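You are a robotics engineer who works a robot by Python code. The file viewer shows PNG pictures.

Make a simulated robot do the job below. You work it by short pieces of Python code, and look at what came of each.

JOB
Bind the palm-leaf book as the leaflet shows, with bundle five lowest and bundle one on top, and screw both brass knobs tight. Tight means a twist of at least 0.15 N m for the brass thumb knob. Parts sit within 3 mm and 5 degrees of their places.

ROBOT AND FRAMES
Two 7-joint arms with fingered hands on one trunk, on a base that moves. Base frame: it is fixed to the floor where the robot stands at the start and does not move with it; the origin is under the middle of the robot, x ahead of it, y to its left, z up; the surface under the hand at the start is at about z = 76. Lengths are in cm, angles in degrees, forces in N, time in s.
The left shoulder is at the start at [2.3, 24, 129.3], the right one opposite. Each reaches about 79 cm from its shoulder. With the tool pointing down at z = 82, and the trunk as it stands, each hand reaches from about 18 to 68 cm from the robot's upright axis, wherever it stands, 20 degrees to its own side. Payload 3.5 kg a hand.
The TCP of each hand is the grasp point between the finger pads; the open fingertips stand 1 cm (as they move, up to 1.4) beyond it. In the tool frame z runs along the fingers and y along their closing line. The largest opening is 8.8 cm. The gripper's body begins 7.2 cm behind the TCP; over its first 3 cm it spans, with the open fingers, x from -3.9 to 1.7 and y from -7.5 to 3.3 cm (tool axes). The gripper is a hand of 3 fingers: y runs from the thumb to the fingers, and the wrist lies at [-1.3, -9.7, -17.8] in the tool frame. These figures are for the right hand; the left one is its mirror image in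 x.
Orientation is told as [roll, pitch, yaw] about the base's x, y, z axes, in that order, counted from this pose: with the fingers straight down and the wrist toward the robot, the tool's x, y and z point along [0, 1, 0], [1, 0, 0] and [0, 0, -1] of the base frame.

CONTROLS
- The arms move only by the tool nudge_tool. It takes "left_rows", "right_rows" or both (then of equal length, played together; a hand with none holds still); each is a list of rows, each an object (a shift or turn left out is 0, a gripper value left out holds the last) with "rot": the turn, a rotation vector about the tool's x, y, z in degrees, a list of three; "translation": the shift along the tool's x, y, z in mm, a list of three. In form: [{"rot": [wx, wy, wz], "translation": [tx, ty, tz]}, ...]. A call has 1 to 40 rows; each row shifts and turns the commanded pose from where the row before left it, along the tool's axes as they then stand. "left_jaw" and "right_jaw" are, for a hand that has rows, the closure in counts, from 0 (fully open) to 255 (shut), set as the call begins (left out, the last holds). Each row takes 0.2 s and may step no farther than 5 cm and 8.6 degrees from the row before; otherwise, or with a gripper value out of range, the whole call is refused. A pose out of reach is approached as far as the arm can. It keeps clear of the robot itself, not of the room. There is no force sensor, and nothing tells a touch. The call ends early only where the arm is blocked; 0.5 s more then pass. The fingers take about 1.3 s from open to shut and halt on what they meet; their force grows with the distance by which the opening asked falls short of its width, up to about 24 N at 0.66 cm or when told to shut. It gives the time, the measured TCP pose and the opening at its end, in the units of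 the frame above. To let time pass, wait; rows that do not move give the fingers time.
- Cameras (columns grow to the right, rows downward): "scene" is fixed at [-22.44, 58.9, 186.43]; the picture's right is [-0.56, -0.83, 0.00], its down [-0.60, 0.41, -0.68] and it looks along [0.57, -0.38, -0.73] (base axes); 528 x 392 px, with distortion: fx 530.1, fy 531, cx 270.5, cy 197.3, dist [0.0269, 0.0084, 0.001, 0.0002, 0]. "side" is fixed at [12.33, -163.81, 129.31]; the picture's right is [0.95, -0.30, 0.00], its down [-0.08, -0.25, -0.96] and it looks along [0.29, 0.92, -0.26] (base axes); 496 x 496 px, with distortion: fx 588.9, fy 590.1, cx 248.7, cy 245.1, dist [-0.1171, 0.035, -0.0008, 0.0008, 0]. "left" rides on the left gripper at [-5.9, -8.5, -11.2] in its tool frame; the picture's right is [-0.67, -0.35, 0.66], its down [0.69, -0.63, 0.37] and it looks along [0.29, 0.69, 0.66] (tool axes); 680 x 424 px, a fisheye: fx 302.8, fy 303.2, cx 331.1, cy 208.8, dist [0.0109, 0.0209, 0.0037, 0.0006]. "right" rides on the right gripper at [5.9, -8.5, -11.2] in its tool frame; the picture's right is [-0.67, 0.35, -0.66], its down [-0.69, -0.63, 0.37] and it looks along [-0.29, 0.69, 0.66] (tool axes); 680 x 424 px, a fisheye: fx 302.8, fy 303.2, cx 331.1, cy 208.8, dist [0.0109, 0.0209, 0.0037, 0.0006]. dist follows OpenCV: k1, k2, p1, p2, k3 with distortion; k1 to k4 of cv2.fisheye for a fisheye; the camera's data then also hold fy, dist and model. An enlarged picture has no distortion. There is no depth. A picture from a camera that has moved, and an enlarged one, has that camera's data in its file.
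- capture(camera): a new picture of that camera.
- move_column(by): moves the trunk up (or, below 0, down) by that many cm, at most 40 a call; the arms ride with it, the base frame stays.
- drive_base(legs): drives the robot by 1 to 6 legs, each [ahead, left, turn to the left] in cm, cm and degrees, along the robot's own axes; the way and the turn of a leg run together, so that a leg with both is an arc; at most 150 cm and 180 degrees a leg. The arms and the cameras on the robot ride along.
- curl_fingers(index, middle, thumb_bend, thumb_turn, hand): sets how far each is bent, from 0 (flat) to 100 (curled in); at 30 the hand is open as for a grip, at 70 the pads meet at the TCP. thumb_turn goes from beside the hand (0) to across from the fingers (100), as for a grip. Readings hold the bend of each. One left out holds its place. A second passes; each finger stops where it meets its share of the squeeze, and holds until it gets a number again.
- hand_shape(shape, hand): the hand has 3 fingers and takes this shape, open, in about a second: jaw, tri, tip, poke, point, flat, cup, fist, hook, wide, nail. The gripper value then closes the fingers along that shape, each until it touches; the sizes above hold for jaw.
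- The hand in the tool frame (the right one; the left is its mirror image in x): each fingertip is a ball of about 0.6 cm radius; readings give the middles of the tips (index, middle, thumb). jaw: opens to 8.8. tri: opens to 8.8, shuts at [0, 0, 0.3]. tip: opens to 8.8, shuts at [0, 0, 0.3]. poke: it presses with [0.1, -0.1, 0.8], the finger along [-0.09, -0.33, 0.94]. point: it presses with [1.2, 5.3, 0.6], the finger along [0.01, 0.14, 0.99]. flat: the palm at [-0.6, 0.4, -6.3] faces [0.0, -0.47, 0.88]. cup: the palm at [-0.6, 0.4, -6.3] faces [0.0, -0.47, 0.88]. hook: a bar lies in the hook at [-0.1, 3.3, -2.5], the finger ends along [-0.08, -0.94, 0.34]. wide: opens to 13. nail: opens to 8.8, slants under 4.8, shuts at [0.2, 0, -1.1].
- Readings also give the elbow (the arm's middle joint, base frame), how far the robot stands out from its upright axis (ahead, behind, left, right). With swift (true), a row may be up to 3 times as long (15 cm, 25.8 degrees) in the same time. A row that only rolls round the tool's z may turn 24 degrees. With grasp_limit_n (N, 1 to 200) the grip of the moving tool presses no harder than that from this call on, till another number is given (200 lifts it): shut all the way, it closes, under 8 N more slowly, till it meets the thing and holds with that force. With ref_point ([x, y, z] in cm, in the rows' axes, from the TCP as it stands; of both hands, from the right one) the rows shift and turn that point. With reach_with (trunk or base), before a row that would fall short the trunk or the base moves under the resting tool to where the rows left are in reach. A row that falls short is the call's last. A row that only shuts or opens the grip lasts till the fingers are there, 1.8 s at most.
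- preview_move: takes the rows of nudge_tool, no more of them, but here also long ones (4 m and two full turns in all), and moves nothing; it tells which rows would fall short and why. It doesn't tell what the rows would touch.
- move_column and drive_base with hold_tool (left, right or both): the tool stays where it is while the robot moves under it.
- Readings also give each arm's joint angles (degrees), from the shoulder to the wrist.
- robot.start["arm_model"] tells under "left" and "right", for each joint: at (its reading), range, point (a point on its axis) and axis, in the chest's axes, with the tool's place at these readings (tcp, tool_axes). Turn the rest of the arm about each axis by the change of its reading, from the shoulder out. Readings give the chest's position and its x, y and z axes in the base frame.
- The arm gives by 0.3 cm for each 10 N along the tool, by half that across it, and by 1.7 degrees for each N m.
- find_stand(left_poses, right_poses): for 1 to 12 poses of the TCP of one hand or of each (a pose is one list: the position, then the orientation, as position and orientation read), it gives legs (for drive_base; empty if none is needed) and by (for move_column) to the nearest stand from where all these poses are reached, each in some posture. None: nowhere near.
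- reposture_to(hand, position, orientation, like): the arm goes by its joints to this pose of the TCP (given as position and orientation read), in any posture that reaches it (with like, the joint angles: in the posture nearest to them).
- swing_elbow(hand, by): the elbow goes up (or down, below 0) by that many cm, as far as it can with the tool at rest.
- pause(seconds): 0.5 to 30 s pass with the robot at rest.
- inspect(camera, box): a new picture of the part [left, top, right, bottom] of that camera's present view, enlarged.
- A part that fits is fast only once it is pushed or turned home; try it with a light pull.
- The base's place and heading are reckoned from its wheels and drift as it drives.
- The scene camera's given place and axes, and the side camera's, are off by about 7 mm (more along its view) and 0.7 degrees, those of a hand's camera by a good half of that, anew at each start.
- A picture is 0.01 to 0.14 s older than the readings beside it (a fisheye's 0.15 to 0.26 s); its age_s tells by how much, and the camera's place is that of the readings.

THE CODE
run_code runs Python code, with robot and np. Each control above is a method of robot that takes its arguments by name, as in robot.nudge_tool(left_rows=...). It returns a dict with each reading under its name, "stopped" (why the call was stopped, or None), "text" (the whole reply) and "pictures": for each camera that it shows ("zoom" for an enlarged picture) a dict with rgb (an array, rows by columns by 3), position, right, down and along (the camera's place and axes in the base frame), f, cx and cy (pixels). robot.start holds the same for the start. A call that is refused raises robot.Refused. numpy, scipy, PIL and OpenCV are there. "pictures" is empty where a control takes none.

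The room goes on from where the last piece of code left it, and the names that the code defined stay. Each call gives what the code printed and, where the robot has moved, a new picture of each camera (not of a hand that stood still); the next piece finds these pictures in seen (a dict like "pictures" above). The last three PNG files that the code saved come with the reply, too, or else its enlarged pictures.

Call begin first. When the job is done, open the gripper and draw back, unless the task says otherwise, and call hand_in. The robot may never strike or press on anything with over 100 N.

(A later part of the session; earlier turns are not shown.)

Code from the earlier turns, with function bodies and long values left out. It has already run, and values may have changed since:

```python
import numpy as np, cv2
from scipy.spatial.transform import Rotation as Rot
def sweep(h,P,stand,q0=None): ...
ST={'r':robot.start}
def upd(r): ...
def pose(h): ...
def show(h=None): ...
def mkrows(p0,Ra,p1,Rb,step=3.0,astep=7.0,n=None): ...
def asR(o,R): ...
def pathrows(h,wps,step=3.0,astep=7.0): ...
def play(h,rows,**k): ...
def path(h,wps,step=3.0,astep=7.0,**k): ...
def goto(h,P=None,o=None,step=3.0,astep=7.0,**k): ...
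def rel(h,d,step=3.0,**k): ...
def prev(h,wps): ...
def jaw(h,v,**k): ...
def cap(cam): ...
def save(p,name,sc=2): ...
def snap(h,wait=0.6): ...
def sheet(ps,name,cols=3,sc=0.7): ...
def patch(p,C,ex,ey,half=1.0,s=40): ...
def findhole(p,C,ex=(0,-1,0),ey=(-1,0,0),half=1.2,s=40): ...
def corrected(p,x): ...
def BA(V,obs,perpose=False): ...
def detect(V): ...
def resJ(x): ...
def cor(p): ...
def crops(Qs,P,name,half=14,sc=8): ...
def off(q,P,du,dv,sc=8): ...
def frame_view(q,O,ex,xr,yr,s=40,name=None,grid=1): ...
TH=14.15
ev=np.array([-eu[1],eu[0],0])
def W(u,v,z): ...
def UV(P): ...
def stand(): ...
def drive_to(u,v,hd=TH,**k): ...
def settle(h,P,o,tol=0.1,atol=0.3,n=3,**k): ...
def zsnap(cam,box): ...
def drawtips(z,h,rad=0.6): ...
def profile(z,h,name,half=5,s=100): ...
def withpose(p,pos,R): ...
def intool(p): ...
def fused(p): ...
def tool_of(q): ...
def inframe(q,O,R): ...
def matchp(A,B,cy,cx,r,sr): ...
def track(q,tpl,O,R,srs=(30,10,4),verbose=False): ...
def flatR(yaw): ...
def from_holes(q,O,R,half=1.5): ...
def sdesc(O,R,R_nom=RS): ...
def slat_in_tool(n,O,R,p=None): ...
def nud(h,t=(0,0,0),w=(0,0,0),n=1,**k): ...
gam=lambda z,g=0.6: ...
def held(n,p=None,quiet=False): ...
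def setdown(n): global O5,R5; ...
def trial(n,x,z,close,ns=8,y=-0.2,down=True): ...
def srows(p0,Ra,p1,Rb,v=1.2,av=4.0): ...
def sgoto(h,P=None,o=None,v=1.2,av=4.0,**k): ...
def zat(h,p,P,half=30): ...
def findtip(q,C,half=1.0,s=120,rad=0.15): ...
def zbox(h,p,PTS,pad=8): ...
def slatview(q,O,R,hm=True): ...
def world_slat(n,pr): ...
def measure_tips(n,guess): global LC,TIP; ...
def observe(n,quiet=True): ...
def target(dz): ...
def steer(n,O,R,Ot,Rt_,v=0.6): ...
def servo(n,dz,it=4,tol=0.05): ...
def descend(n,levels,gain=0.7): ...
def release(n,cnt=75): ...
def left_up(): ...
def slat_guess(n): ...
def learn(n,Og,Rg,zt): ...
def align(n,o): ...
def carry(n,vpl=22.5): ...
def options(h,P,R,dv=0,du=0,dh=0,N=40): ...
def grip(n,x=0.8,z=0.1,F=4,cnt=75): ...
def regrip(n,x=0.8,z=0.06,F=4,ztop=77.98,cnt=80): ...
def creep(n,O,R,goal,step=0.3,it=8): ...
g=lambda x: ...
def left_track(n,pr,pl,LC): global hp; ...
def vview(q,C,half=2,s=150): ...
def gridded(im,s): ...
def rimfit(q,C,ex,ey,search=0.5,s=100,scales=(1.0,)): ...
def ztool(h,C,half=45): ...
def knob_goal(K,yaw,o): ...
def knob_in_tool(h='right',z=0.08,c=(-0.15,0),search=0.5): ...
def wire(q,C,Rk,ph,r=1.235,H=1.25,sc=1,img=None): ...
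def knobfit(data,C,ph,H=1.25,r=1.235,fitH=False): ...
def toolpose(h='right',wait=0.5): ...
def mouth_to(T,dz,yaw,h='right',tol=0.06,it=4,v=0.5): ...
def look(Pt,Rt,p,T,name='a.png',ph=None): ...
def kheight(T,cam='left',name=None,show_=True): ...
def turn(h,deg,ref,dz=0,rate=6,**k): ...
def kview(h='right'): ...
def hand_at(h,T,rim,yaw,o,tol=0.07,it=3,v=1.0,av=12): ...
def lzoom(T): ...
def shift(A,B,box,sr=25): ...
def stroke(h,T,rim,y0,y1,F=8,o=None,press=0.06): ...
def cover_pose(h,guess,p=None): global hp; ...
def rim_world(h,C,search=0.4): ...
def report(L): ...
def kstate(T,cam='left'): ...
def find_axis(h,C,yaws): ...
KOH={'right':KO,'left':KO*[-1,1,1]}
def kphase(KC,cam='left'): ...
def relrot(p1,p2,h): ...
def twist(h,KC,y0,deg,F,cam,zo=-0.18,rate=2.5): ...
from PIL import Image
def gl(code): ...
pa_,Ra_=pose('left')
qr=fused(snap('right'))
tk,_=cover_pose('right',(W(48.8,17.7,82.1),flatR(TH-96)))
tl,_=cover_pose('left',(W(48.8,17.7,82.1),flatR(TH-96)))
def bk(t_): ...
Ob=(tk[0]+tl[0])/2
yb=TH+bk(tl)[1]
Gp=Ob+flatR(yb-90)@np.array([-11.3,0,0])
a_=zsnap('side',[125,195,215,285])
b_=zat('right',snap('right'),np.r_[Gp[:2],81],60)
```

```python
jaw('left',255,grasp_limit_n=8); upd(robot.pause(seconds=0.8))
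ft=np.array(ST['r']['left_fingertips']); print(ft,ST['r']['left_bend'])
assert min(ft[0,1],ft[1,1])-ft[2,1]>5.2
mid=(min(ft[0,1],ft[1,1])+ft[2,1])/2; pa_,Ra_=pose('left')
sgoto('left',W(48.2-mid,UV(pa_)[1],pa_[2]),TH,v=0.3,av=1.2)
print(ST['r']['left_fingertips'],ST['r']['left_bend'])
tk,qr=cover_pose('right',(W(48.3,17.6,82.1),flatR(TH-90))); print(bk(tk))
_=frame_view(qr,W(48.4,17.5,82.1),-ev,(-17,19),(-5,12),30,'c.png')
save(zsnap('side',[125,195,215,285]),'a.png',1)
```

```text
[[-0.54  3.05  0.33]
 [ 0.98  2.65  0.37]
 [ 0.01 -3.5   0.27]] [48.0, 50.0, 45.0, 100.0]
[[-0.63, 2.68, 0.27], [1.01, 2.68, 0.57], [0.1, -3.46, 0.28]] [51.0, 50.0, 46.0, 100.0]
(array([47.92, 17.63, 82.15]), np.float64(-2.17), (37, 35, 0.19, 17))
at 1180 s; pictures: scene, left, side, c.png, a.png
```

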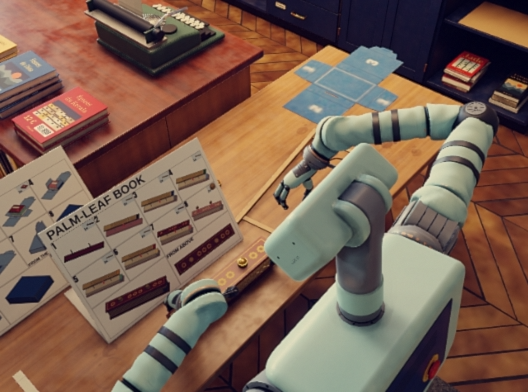

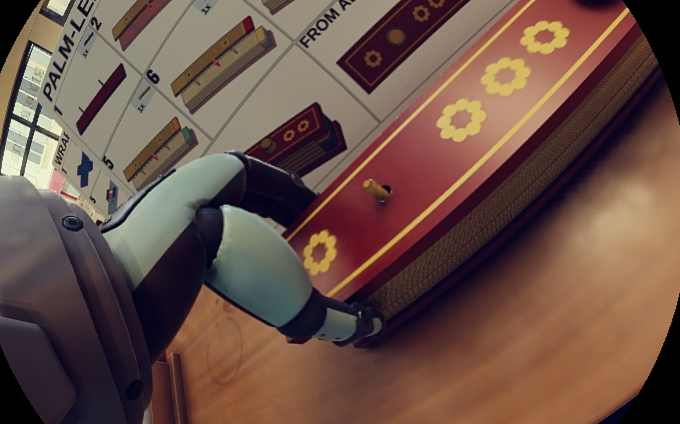

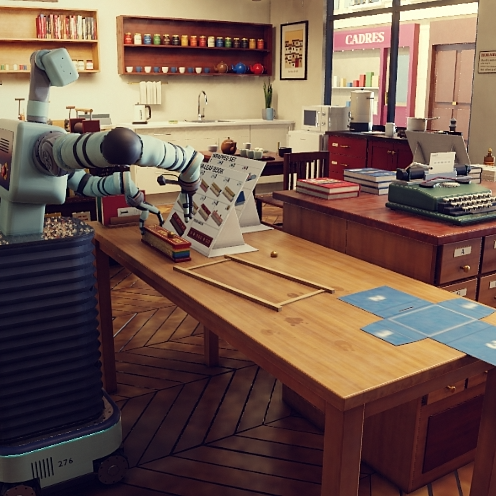

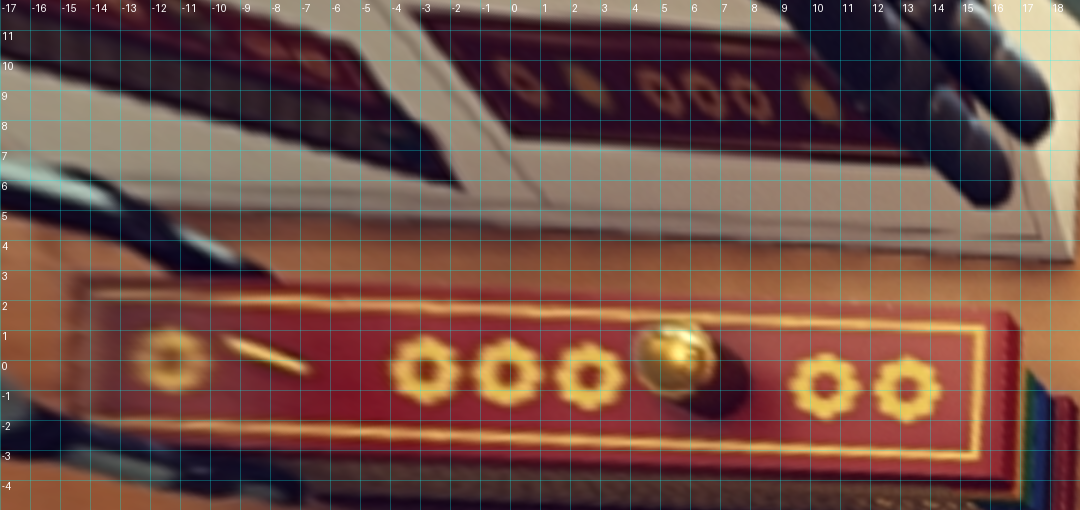

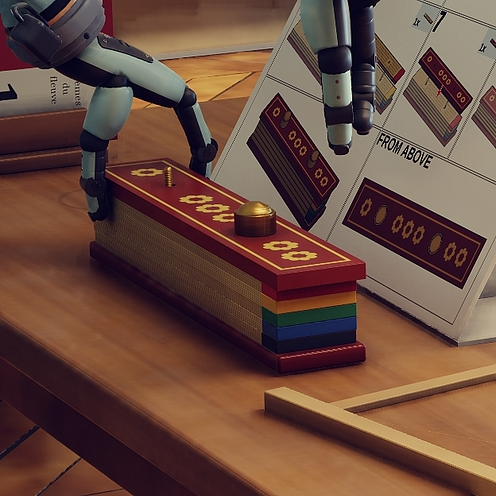

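```python
KC=tk[0]+tk[1]@np.array([7.0,0,0]); KC[2]=83.44; print(UV(KC))
sgoto('right',KC+[0,0,5],TH+70,v=2.5,av=7)
z_,X_,ph_,sco_,v_=rim_world('right',KC,0.6); print(UV(X_),ph_,sco_)
hand_at('right',KC,0.3,TH+70,KOH['right'],it=2)
z2_,X2_,ph2_,sco2_,v2_=rim_world('right',KC,0.6); print(UV(X2_),ph2_,sco2_)
sheet([v_,v2_,gam(z2_)],'a.png',3,1); show()
```

```text
[47.65 10.64 83.44]
[47.55 10.5  83.44] 26.0 2.928539991378784
[47.63 10.54 83.44] 26.0 2.486496925354004
left [39.97, 39.83, 80.24] [0.0, 0.2, 14.2] gap 4.68 q [52.6, 31.6, -61.6, 117.8, 56.5, -118.3, 118.7] elb [18.29, 64.53, 94.07]
right [43.3, 21.92, 83.79] [0.3, -0.2, 84.2] gap 3.78 q [45.7, 61.7, -46.0, 119.4, 92.8, -65.3, 6.1] elb [33.43, -14.81, 101.73]
at 1187 s; pictures: scene, right, side
```

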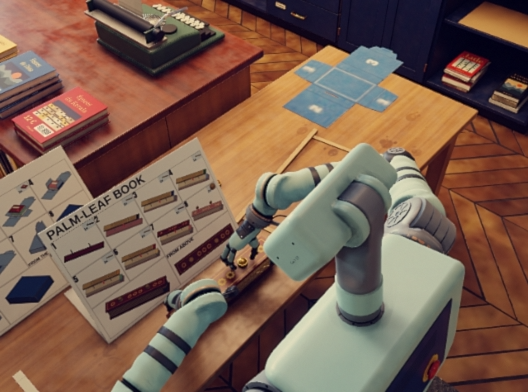

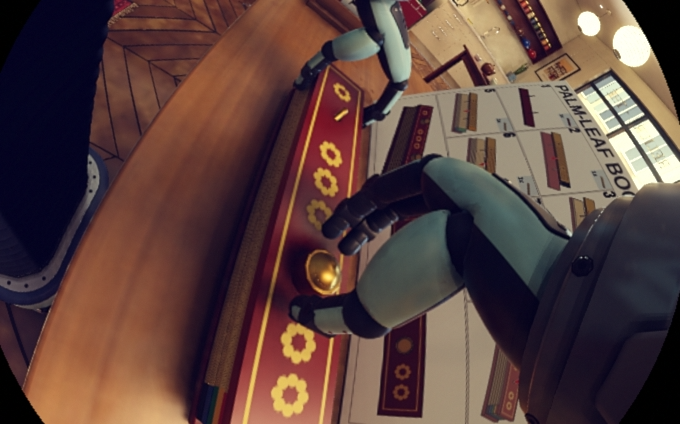

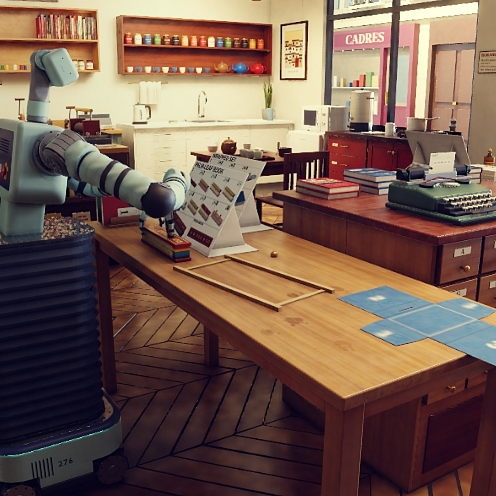

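```python
import os; print(os.getcwd(), Image.open('a.png').size, v_.shape, gam(z2_).shape)
sheet([v_,v2_],'b.png',2,1); Image.fromarray(gam(z2_)).save('c.png')
```

```text
/workdir/runs/start0 (2040, 680) (408, 408, 3) (680, 680, 3)
at 1187 s; pictures: b.png, c.png
```

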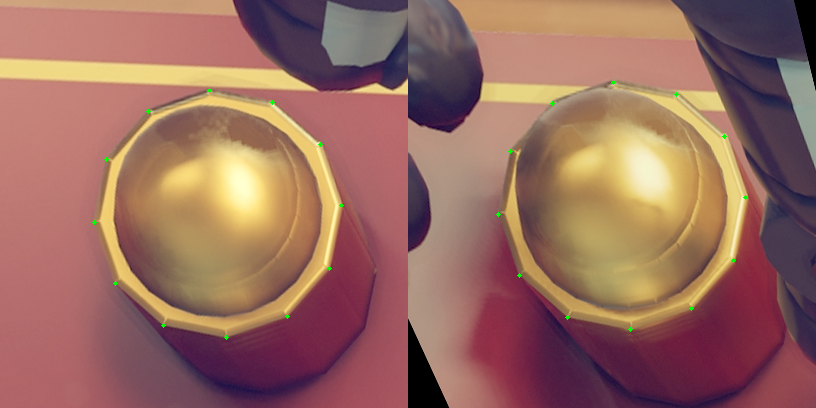

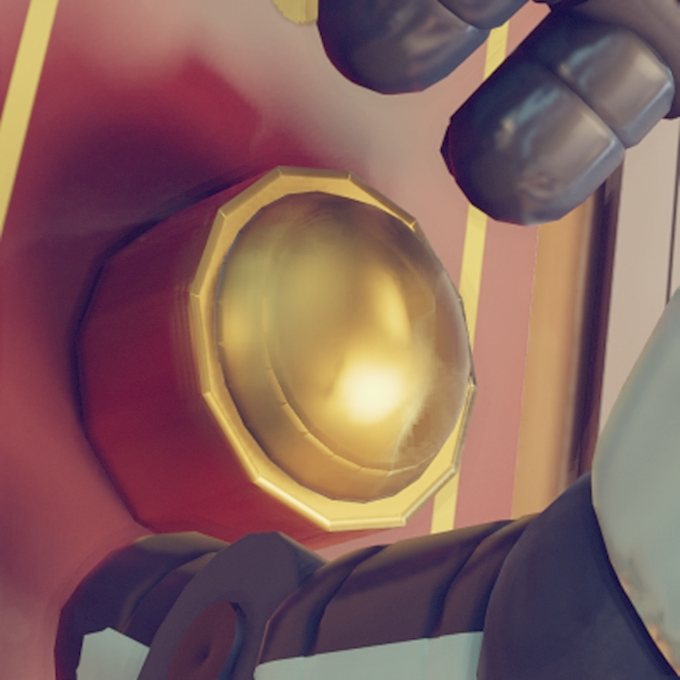

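```python
KC=W(47.62,10.54,83.44)
def twist2(h,KC,y0,deg,F,zo=-0.18,steps=3,rate=2.0,o=None,back=True):
    o=np.array([KOH[h][0],KOH[h][1],zo]) if o is None else np.array(o)
    hand_at(h,KC,0,y0,o); z0,X0,ph0,sc0,v0=rim_world(h,KC,0.45); pa=snap(h,0); ims=[]
    print('start: axis off',np.round(UV(X0)-UV(KC),2)[:2],'phase',ph0,'%.1f'%sc0)
    jaw(h,255,grasp_limit_n=F); pb=snap(h); x0,_,_=relrot(pa,pb,h); ims.append(kview(h))
    print('  closed',ST['r'][h+'_finger_gap'],ST['r'][h+'_fingertips'],'closing shift',np.round(x0,3).tolist())
    ok=1.6<ST['r'][h+'_finger_gap']<3
    for i in range(steps if ok else 0):
        turn(h,deg/steps,o,rate=rate); z1,X1,ph1,sc1,v1=rim_world(h,KC,0.45)
        print('  hand %.0f'%(deg/steps*(i+1)),'gain',(ph1-ph0+4)%30-4,'%.1f'%sc1,'off',np.round(UV(X1)-UV(KC),2)[:2],ST['r'][h+'_finger_gap'],ST['r'][h+'_fingertips'])
        if not 1.6<ST['r'][h+'_finger_gap']<3: break
    p=snap(h,0.5); ims.append(kview(h)); o1=list(ST['r'][h+'_orientation'])
    jaw(h,140); pc=snap(h,0.8); x,err,n=relrot(p,pc,h); z2,X2,ph2,sc2,v2=rim_world(h,KC,0.45)
    print('  released: phase',ph2,'gain',(ph2-ph0+4)%30-4,'%.1f'%sc2,'off',np.round(UV(X2)-UV(KC),2)[:2],'spring-back',np.round(x,3).tolist(),'%.2f'%err,n,o1,ST['r'][h+'_orientation'])
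    return ims+[v0,v2],X2
ims,Xn=twist2('right',KC,TH+70,24,12)
sheet(ims,'a.png',2,0.8)
```

```text
start: axis off [ 0.02 -0.05] phase 26.0 2.6
  closed 0.0 [[0.56, 1.04, 0.61], [-0.98, 1.25, 0.71], [-0.03, -2.05, 0.51]] closing shift [-0.179, 0.004, 0.009, 0.059, 0.247, -0.25]
  released: phase 26.0 gain 0.0 2.7 off [-0.02 -0.08] spring-back [0.048, -0.011, -0.036, -0.078, -0.197, 0.271] 0.37 292 [0.0, 0.1, 83.7] [0.0, 0.0, 83.7]
at 1196 s; pictures: scene, right, side, a.png
```

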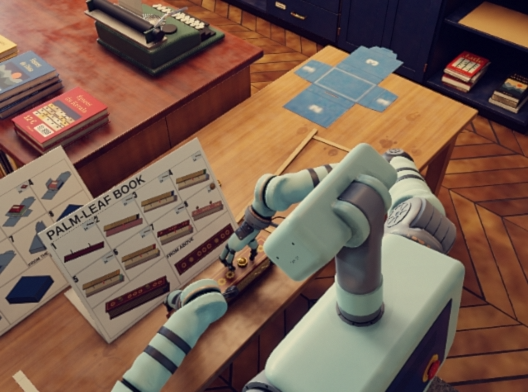

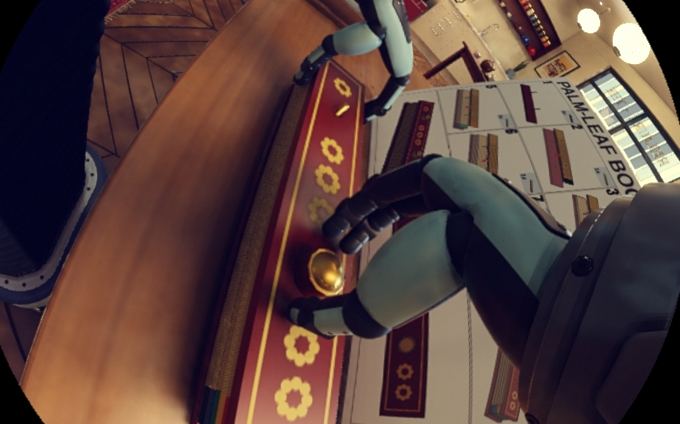

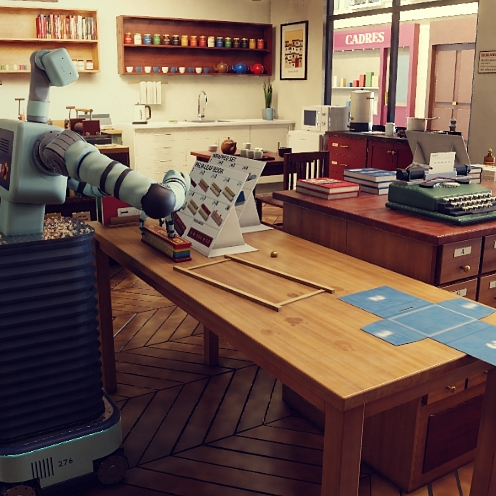

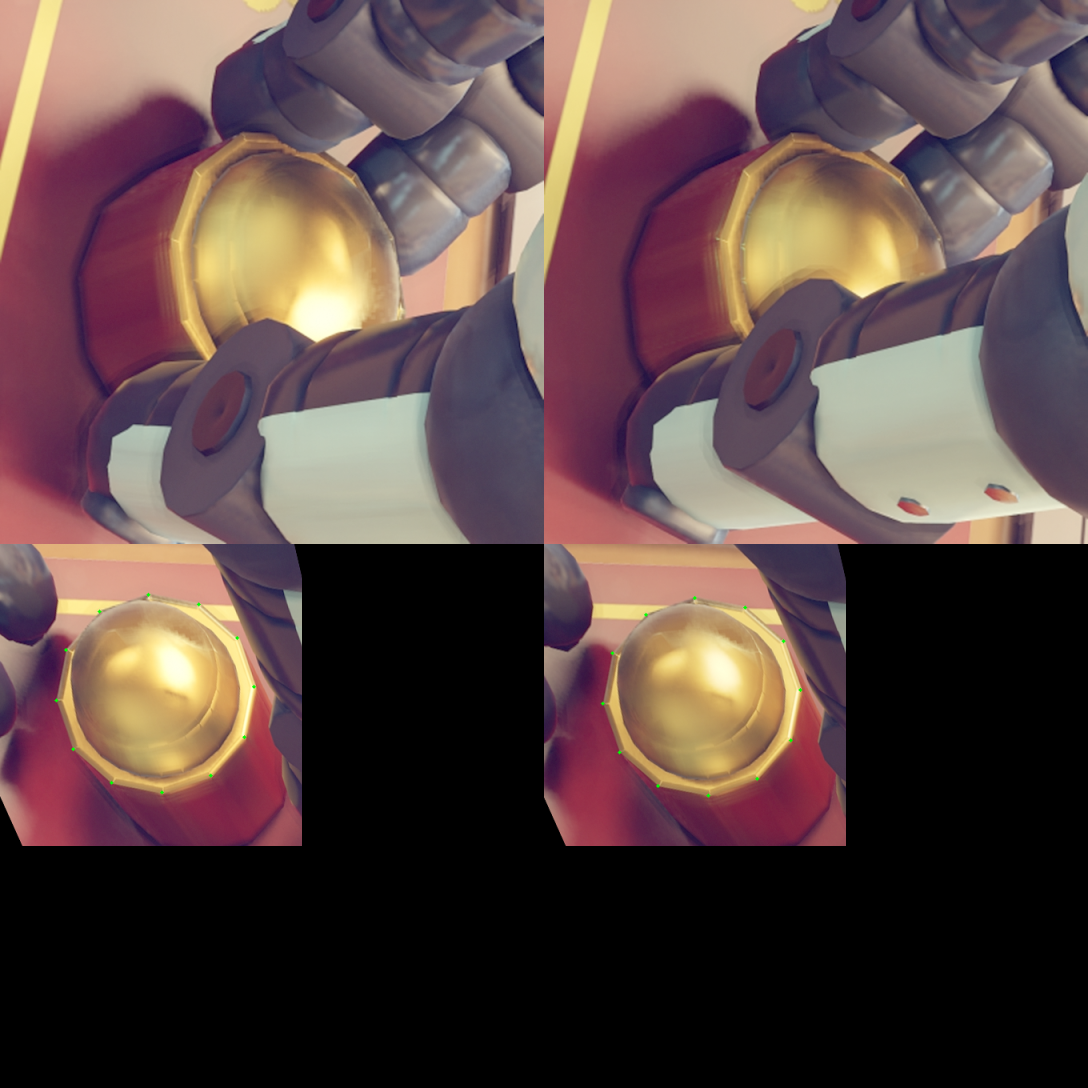

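```python
def holding(h):
    ft=np.array(ST['r'][h+'_fingertips']); return 2.6<ft[:2,1].mean()-ft[2,1]<3.9
def twist2(h,KC,y0,deg,F,zo=0.03,steps=3,rate=2.0,o=None):
    o=np.array([KOH[h][0],KOH[h][1],zo]) if o is None else np.array(o)
    hand_at(h,KC,0,y0,o); z0,X0,ph0,sc0,v0=rim_world(h,KC,0.45); pa=snap(h,0); ims=[]
    print('start: axis off',np.round(UV(X0)-UV(KC),2)[:2],'phase',ph0,'%.1f'%sc0)
    jaw(h,255,grasp_limit_n=F); pb=snap(h,1.0); x0,_,_=relrot(pa,pb,h); ims.append(kview(h))
    print('  closed',ST['r'][h+'_fingertips'],'closing shift',np.round(x0,3).tolist())
    for i in range(steps if holding(h) else 0):
        turn(h,deg/steps,o,rate=rate); z1,X1,ph1,sc1,v1=rim_world(h,KC,0.45)
        print('  hand %.0f'%(deg/steps*(i+1)),'gain',(ph1-ph0+4)%30-4,'%.1f'%sc1,'off',np.round(UV(X1)-UV(KC),2)[:2],ST['r'][h+'_fingertips'])
        if not holding(h): break
    p=snap(h,0.5); ims.append(kview(h)); o1=list(ST['r'][h+'_orientation'])
    jaw(h,140); pc=snap(h,0.8); x,err,n=relrot(p,pc,h); z2,X2,ph2,sc2,v2=rim_world(h,KC,0.45)
    print('  released: phase',ph2,'gain',(ph2-ph0+4)%30-4,'%.1f'%sc2,'off',np.round(UV(X2)-UV(KC),2)[:2],'spring-back',np.round(x,3).tolist(),'%.2f'%err,n,o1,ST['r'][h+'_orientation'])
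    return ims+[v0,v2],X2
KC=W(47.62,10.48,83.44)
ims,Xn=twist2('right',KC,TH+70,24,12)
sheet(ims[:2],'a.png',2,0.8)
```

```text
start: axis off [0.1  0.03] phase 26.0 2.7
  closed [[1.11, 1.02, 0.56], [-0.88, 1.45, 0.71], [0.23, -1.87, 0.48]] closing shift [-0.193, 0.068, -0.033, 0.056, 0.229, -0.251]
  hand 8 gain 0.0 1.6 off [ 0.21 -0.04] [[0.97, 0.77, 0.55], [-0.87, 1.51, 0.7], [-0.2, -1.75, 0.49]]
  hand 16 gain 8.0 1.1 off [0.44 0.24] [[0.85, 0.47, 0.46], [-0.89, 1.63, 0.69], [-0.58, -1.64, 0.39]]
  hand 24 gain 16.0 0.9 off [-0.38  0.12] [[0.68, 0.09, 0.22], [-0.7, 1.69, 0.71], [-0.68, -1.58, 0.44]]
  released: phase 28.0 gain 2.0 1.1 off [ 0.02 -0.35] spring-back [0.307, -0.069, 0.405, -0.276, -0.088, 0.185] 0.18 288 [-0.4, -0.1, 60.6] [-0.3, 0.2, 60.1]
at 1211 s; pictures: scene, right, side, a.png
```

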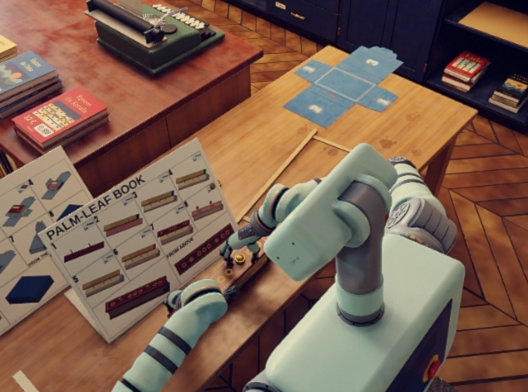

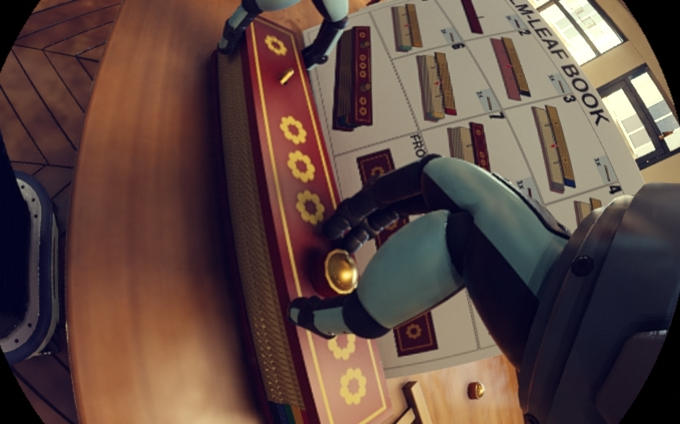

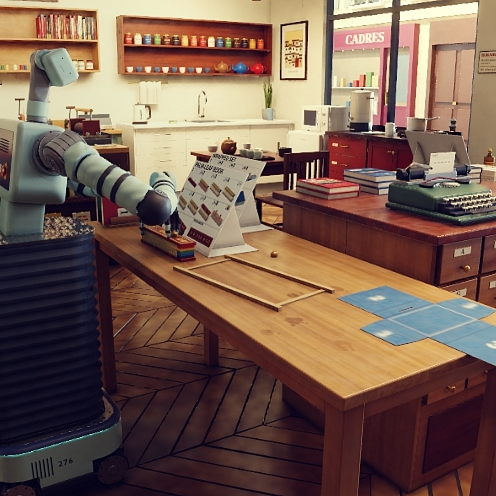

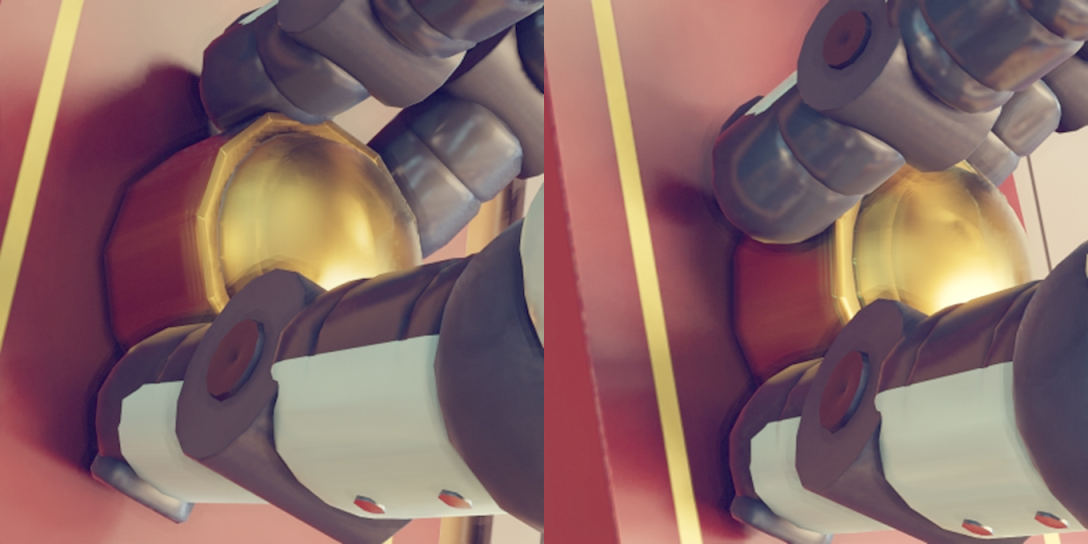

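```python
def meas(h,KC,yaw,dz=2.0,search=0.7):
    hand_at(h,KC,dz,yaw,KOH[h],it=1); z,X,ph,sc,v=rim_world(h,KC,search); print('rim',np.round(UV(X),2),'phase',ph,'%.1f'%sc); return X,ph,v
sgoto('right',pose('right')[0]+[0,0,2],None,v=1)
X_,ph_,v_=meas('right',KC,TH+70)
tk,qr=cover_pose('right',(tk[0],tk[1])); print(bk(tk), ST['r']['left_fingertips'])
Image.fromarray(v_).save('a.png')
```

```text
rim [48.32 10.11 83.44] phase 26.0 1.0
(array([48.36, 17.14, 82.17]), np.float64(1.2), (26, 26, 0.169, 3)) [[-0.53, 2.56, 0.33], [0.85, 2.58, 0.38], [-0.05, -3.53, 0.29]]
at 1214 s; pictures: scene, right, side, a.png
```

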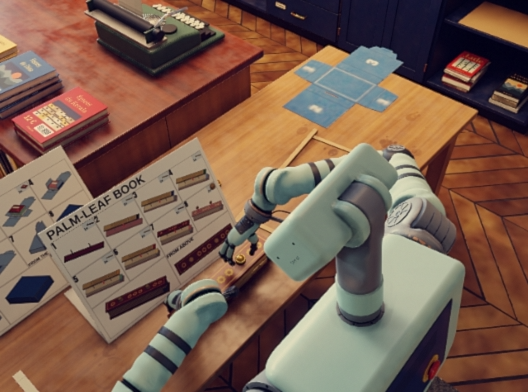

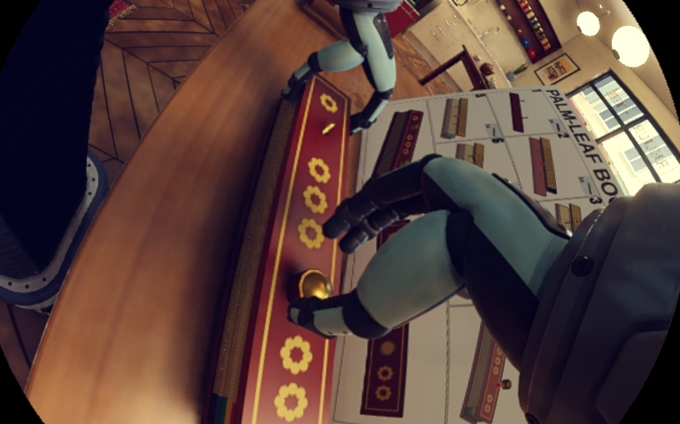

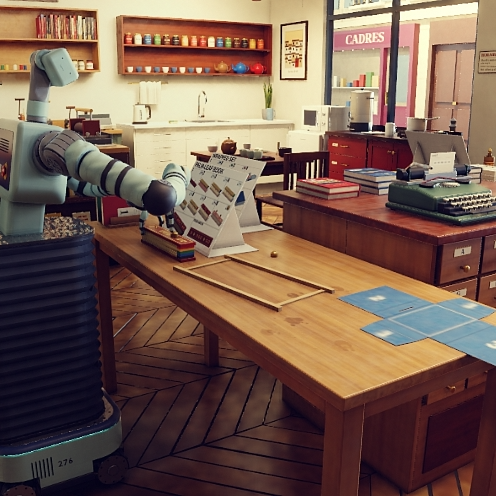

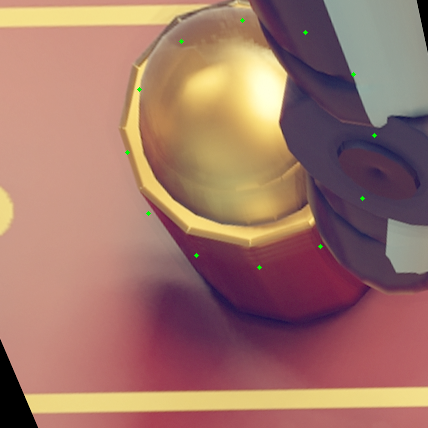

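```python
jaw('right',40)
KC=tk[0]+tk[1]@np.array([7.0,0,0]); KC[2]=83.44; print(UV(KC))
X_,ph_,v_=meas('right',KC,TH+70,dz=1.5)
tk,qr=cover_pose('right',(tk[0],tk[1])); print(bk(tk))
Image.fromarray(v_).save('a.png')
```

```text
[48.51 10.14 83.44]
rim [48.62 10.17 83.44] phase 28.0 2.7
(array([48.56, 17.26, 82.04]), np.float64(1.36), (29, 28, 0.17, 3))
at 1217 s; pictures: scene, right, side, a.png
```

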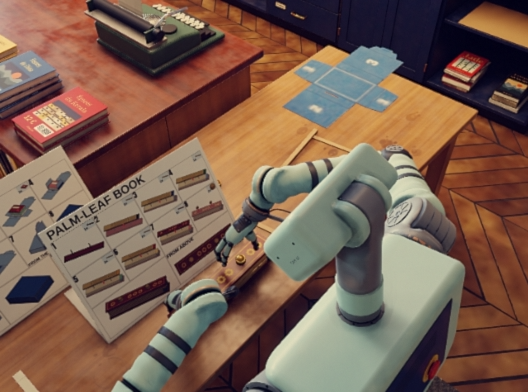

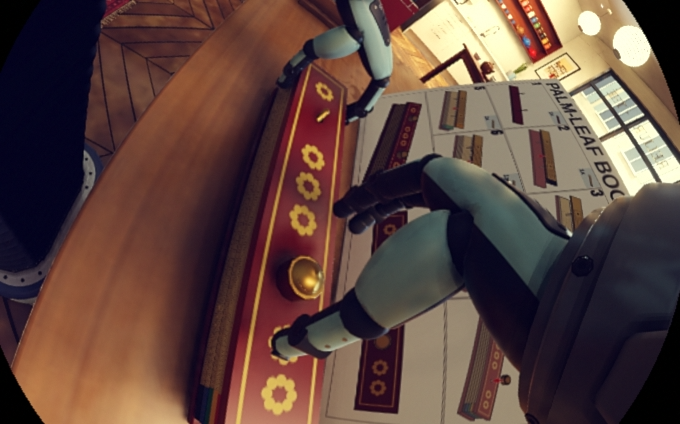

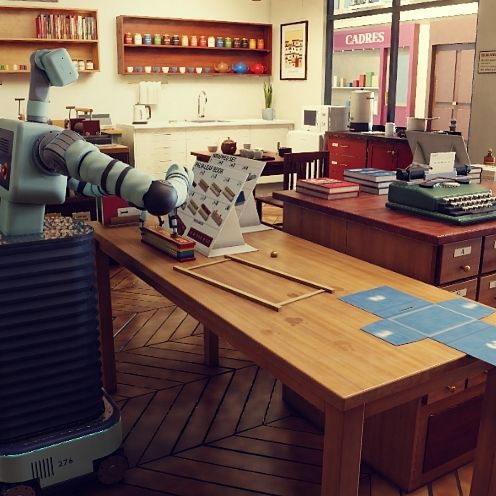

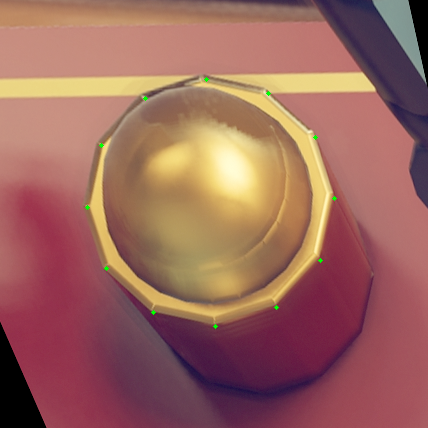

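```python
def twist3(h,KC,y0,deg,F,o,steps=2,rate=2.0,opn=60):
    o=np.array(o,float); hand_at(h,KC,0,y0,o); z0,X0,ph0,sc0,v0=rim_world(h,KC,0.45); pa=snap(h,0); ims=[]
    print('start: axis off',np.round(UV(X0)-UV(KC),2)[:2],'phase',ph0,'%.1f'%sc0)
    jaw(h,140); jaw(h,255,grasp_limit_n=F); pb=snap(h,1.0); x0,_,_=relrot(pa,pb,h); ims.append(kview(h))
    print('  closed',ST['r'][h+'_fingertips'],'closing shift',np.round(x0,3).tolist())
    for i in range(steps if holding(h) else 0):
        turn(h,deg/steps,o,rate=rate); print('  hand %.0f'%(deg/steps*(i+1)),ST['r'][h+'_fingertips'])
        if not holding(h): break
    p=snap(h,0.8); ims.append(kview(h))
    jaw(h,opn); pc=snap(h,0.8); x,err,n=relrot(p,pc,h); z2,X2,ph2,sc2,v2=rim_world(h,KC,0.7)
    dP=p['Rt'].T@(pc['tcp']-p['tcp']); dR=np.degrees(Rot.from_matrix(p['Rt'].T@pc['Rt']).as_rotvec())
    Pt,Rt=tool_of(fused(p)); kt=Rt.T@(X2-Pt); Ff=x[3:]*np.array([10/0.15,10/0.15,10/0.3]); Mz=x[2]/1.7-(kt[0]*Ff[1]-kt[1]*Ff[0])/100
    print('  released: phase',ph2,'gain',(ph2-ph0+6)%30-6,'%.1f'%sc2,'off',np.round(UV(X2)-UV(KC),2)[:2],'\n  spring-back',np.round(x,3).tolist(),'%.2f'%err,n,'readings',np.round(dR,2),np.round(dP,2),'knob in tool',np.round(kt,2),'torque about knob %.3f'%Mz)
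    return ims+[v0,v2],X2
KC=W(48.62,10.17,83.44)
ims,Xn=twist3('right',KC,TH+70,22,12,(0.1,-0.42,0.03))
sheet(ims[:2],'a.png',2,0.8); sheet(ims[2:],'b.png',2,1)
tk,qr=cover_pose('right',(tk[0],tk[1])); print(bk(tk))
```

```text
start: axis off [-0.05  0.01] phase 26.0 2.6
  closed [[1.16, 1.18, 0.57], [-0.89, 0.27, 0.35], [-0.36, -1.81, 0.37]] closing shift [-0.272, -0.095, 0.198, -0.184, 0.14, -0.144]
  released: phase 12.0 gain 16.0 2.6 off [-0.66  0.03] 
  spring-back [0.1, 0.064, 0.062, 0.066, -0.062, 0.079] 0.18 305 readings [0.2 0.1 0.2] [ 0.03  0.1  -0.03] knob in tool [ 1.02 -0.49  0.01] torque about knob 0.057
(array([48.08, 17.14, 82.16]), np.float64(-0.92), (27, 27, 0.166, 2))
at 1229 s; pictures: scene, right, side, a.png, b.png
```

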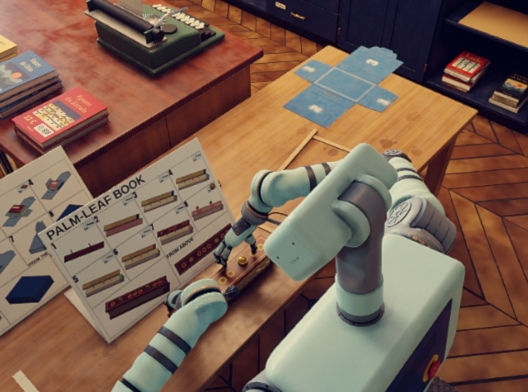

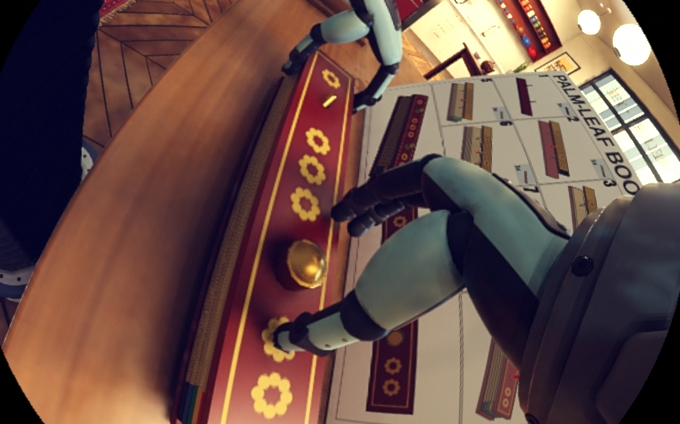

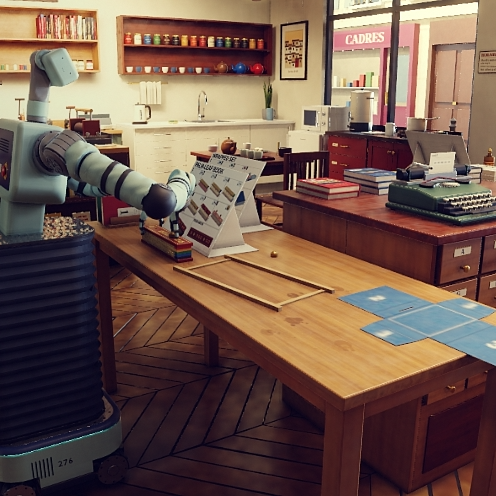

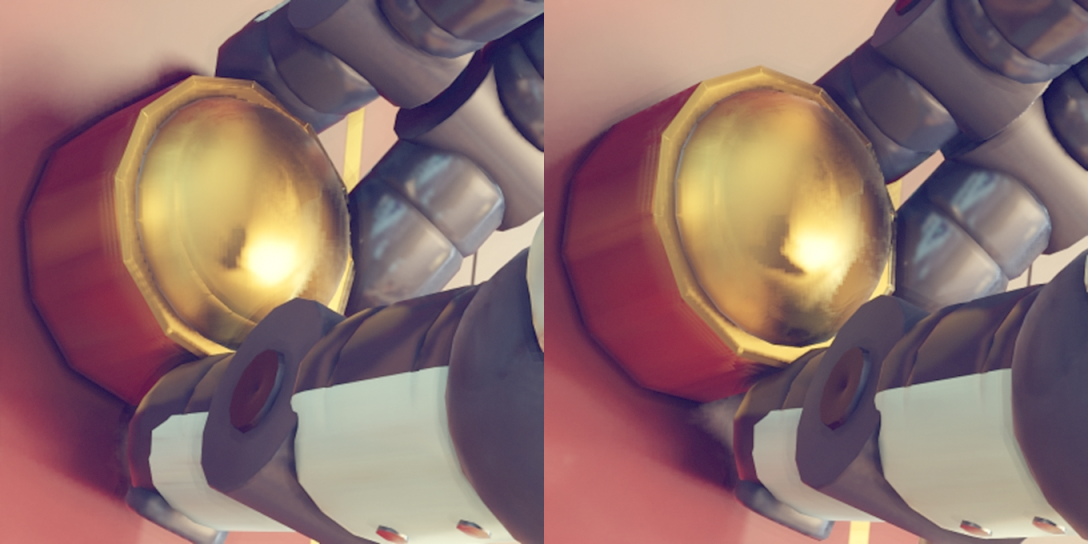

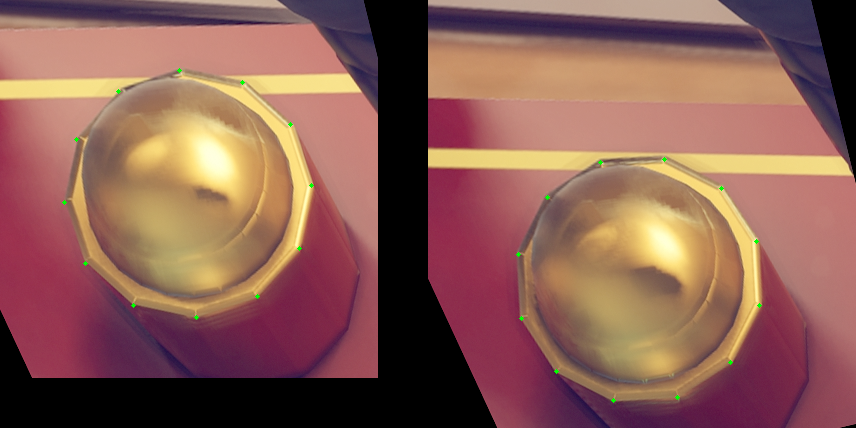

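```python
KC=tk[0]+tk[1]@np.array([7.0,0,0]); KC[2]=83.44
sgoto('right',pose('right')[0]+[0,0,2],None,v=1)
sgoto('right',KC+[0,0,2],TH+22,v=1.5,av=7)
X_,ph_,v_=meas('right',KC,TH+22,dz=0.6); KC=X_.copy()
jaw('left',255,grasp_limit_n=12); upd(robot.pause(seconds=1)); print('left',ST['r']['left_fingertips'],ST['r']['left_bend'])
X_,ph_,v_=meas('right',KC,TH+22,dz=0.6); KC=X_.copy()
tk,qr=cover_pose('right',(tk[0],tk[1])); print(bk(tk)); show()
Image.fromarray(v_).save('a.png'); save(zsnap('side',[125,195,215,285]),'b.png',1)
```

```text
rim [47.89 10.18 83.44] phase 12.0 2.8
left [[-0.49, 2.55, 0.37], [0.85, 2.58, 0.38], [0.07, -3.49, 0.27]] [52.0, 51.0, 46.0, 100.0]
rim [47.87 10.2  83.44] phase 12.0 2.9
(array([47.98, 17.13, 82.17]), np.float64(-0.96), (31, 27, 0.198, 3))
left [39.89, 39.81, 80.24] [0.0, 0.2, 14.1] gap 4.6 q [52.6, 31.5, -61.6, 117.9, 56.6, -118.4, 118.7] elb [18.65, 64.71, 94.27]
right [44.0, 21.86, 84.17] [0.0, 0.1, 36.2] gap 6.96 q [42.8, 56.0, -46.5, 131.3, 60.8, -90.6, 79.3] elb [32.8, -13.07, 98.56]
at 1237 s; pictures: scene, right, side, a.png, b.png
```

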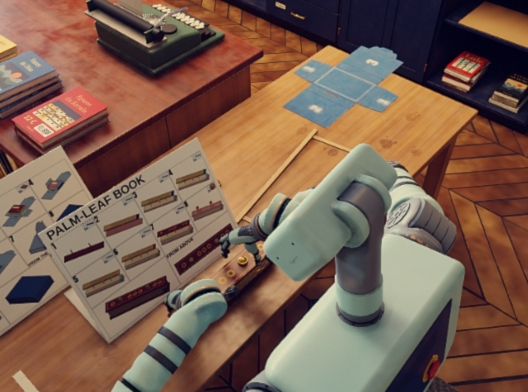

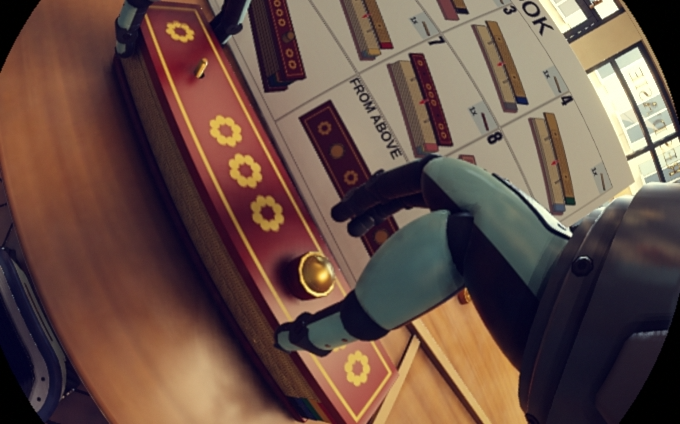

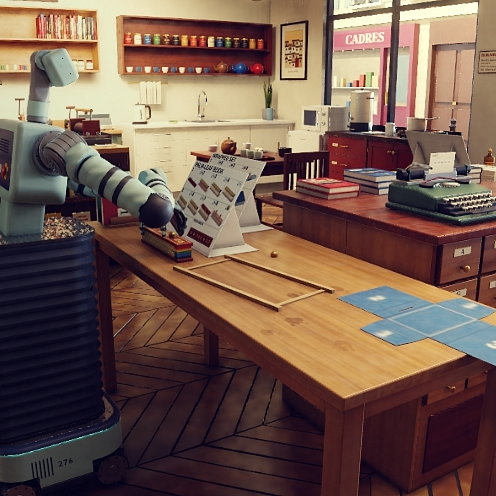

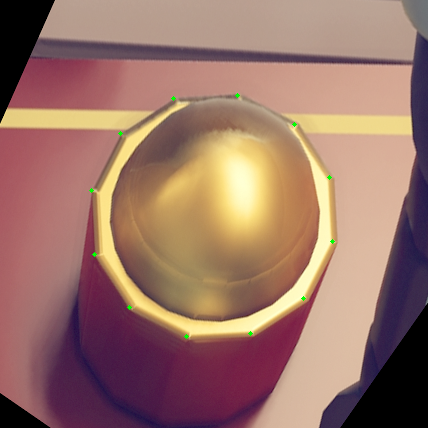

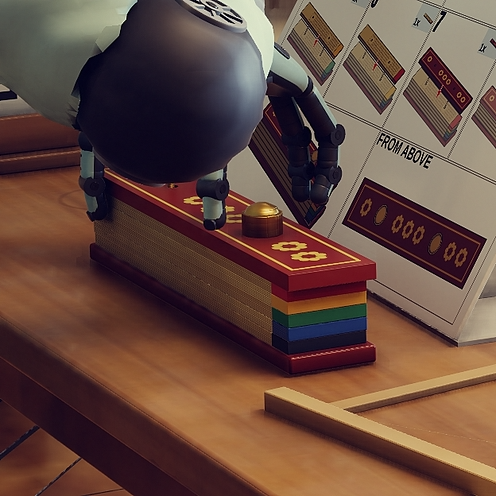

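```python
oo=np.array([-0.2,-0.15,-0.05]); jaw('right',140,grasp_limit_n=14); hand_at('right',KC,0,TH+22,oo)
pa=snap('right',0.5); ims=[]
def curl(h,i,m=None,t=None):
    upd(robot.curl_fingers(index=i,middle=i if m is None else m,thumb_bend=i if t is None else t,thumb_turn=100,hand=h))
def rep(h,tag,pa):
    z1,X1,ph1,sc1,v1=rim_world(h,KC,0.35); pb=snap(h,0); x,_,_=relrot(pa,pb,h)
    print(tag,'bend',ST['r'][h+'_bend'][:3],ST['r'][h+'_fingertips'],'phase',ph1,'%.1f'%sc1,'off',np.round(UV(X1)-UV(KC),2)[:2],'shift',np.round(x,2).tolist()); return v1
for c in (57,60,63,66):
    curl('right',c); rep('right',c,pa); ims.append(kview('right'))
sheet(ims,'a.png',2,0.7)
```

```text
57 bend [56.0, 56.0, 55.0] [[0.48, 2.08, 0.25], [-0.92, 2.17, 0.3], [-0.05, -2.25, 0.13]] phase 12.0 2.7 off [ 0.02 -0.1 ] shift [0.03, 0.01, -0.0, 0.01, 0.0, -0.0]
60 bend [60.0, 60.0, 58.0] [[0.48, 1.66, 0.31], [-0.89, 1.69, 0.34], [0.07, -1.99, 0.32]] phase 12.0 2.4 off [ 0.03 -0.1 ] shift [0.02, 0.01, -0.01, -0.0, -0.03, -0.0]
63 bend [62.0, 62.0, 61.0] [[0.54, 1.49, 0.31], [-0.87, 1.43, 0.35], [0.07, -1.99, 0.32]] phase 10.0 2.2 off [-0.06 -0.1 ] shift [-0.01, 0.02, -0.01, 0.01, -0.02, -0.04]
66 bend [61.0, 62.0, 63.0] [[0.53, 1.47, 0.46], [-0.93, 1.27, 0.42], [-0.22, -2.0, 0.45]] phase 12.0 2.4 off [-0.05 -0.07] shift [-0.04, -0.0, 0.02, -0.0, 0.01, -0.06]
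at 1248 s; pictures: scene, right, side, a.png
```

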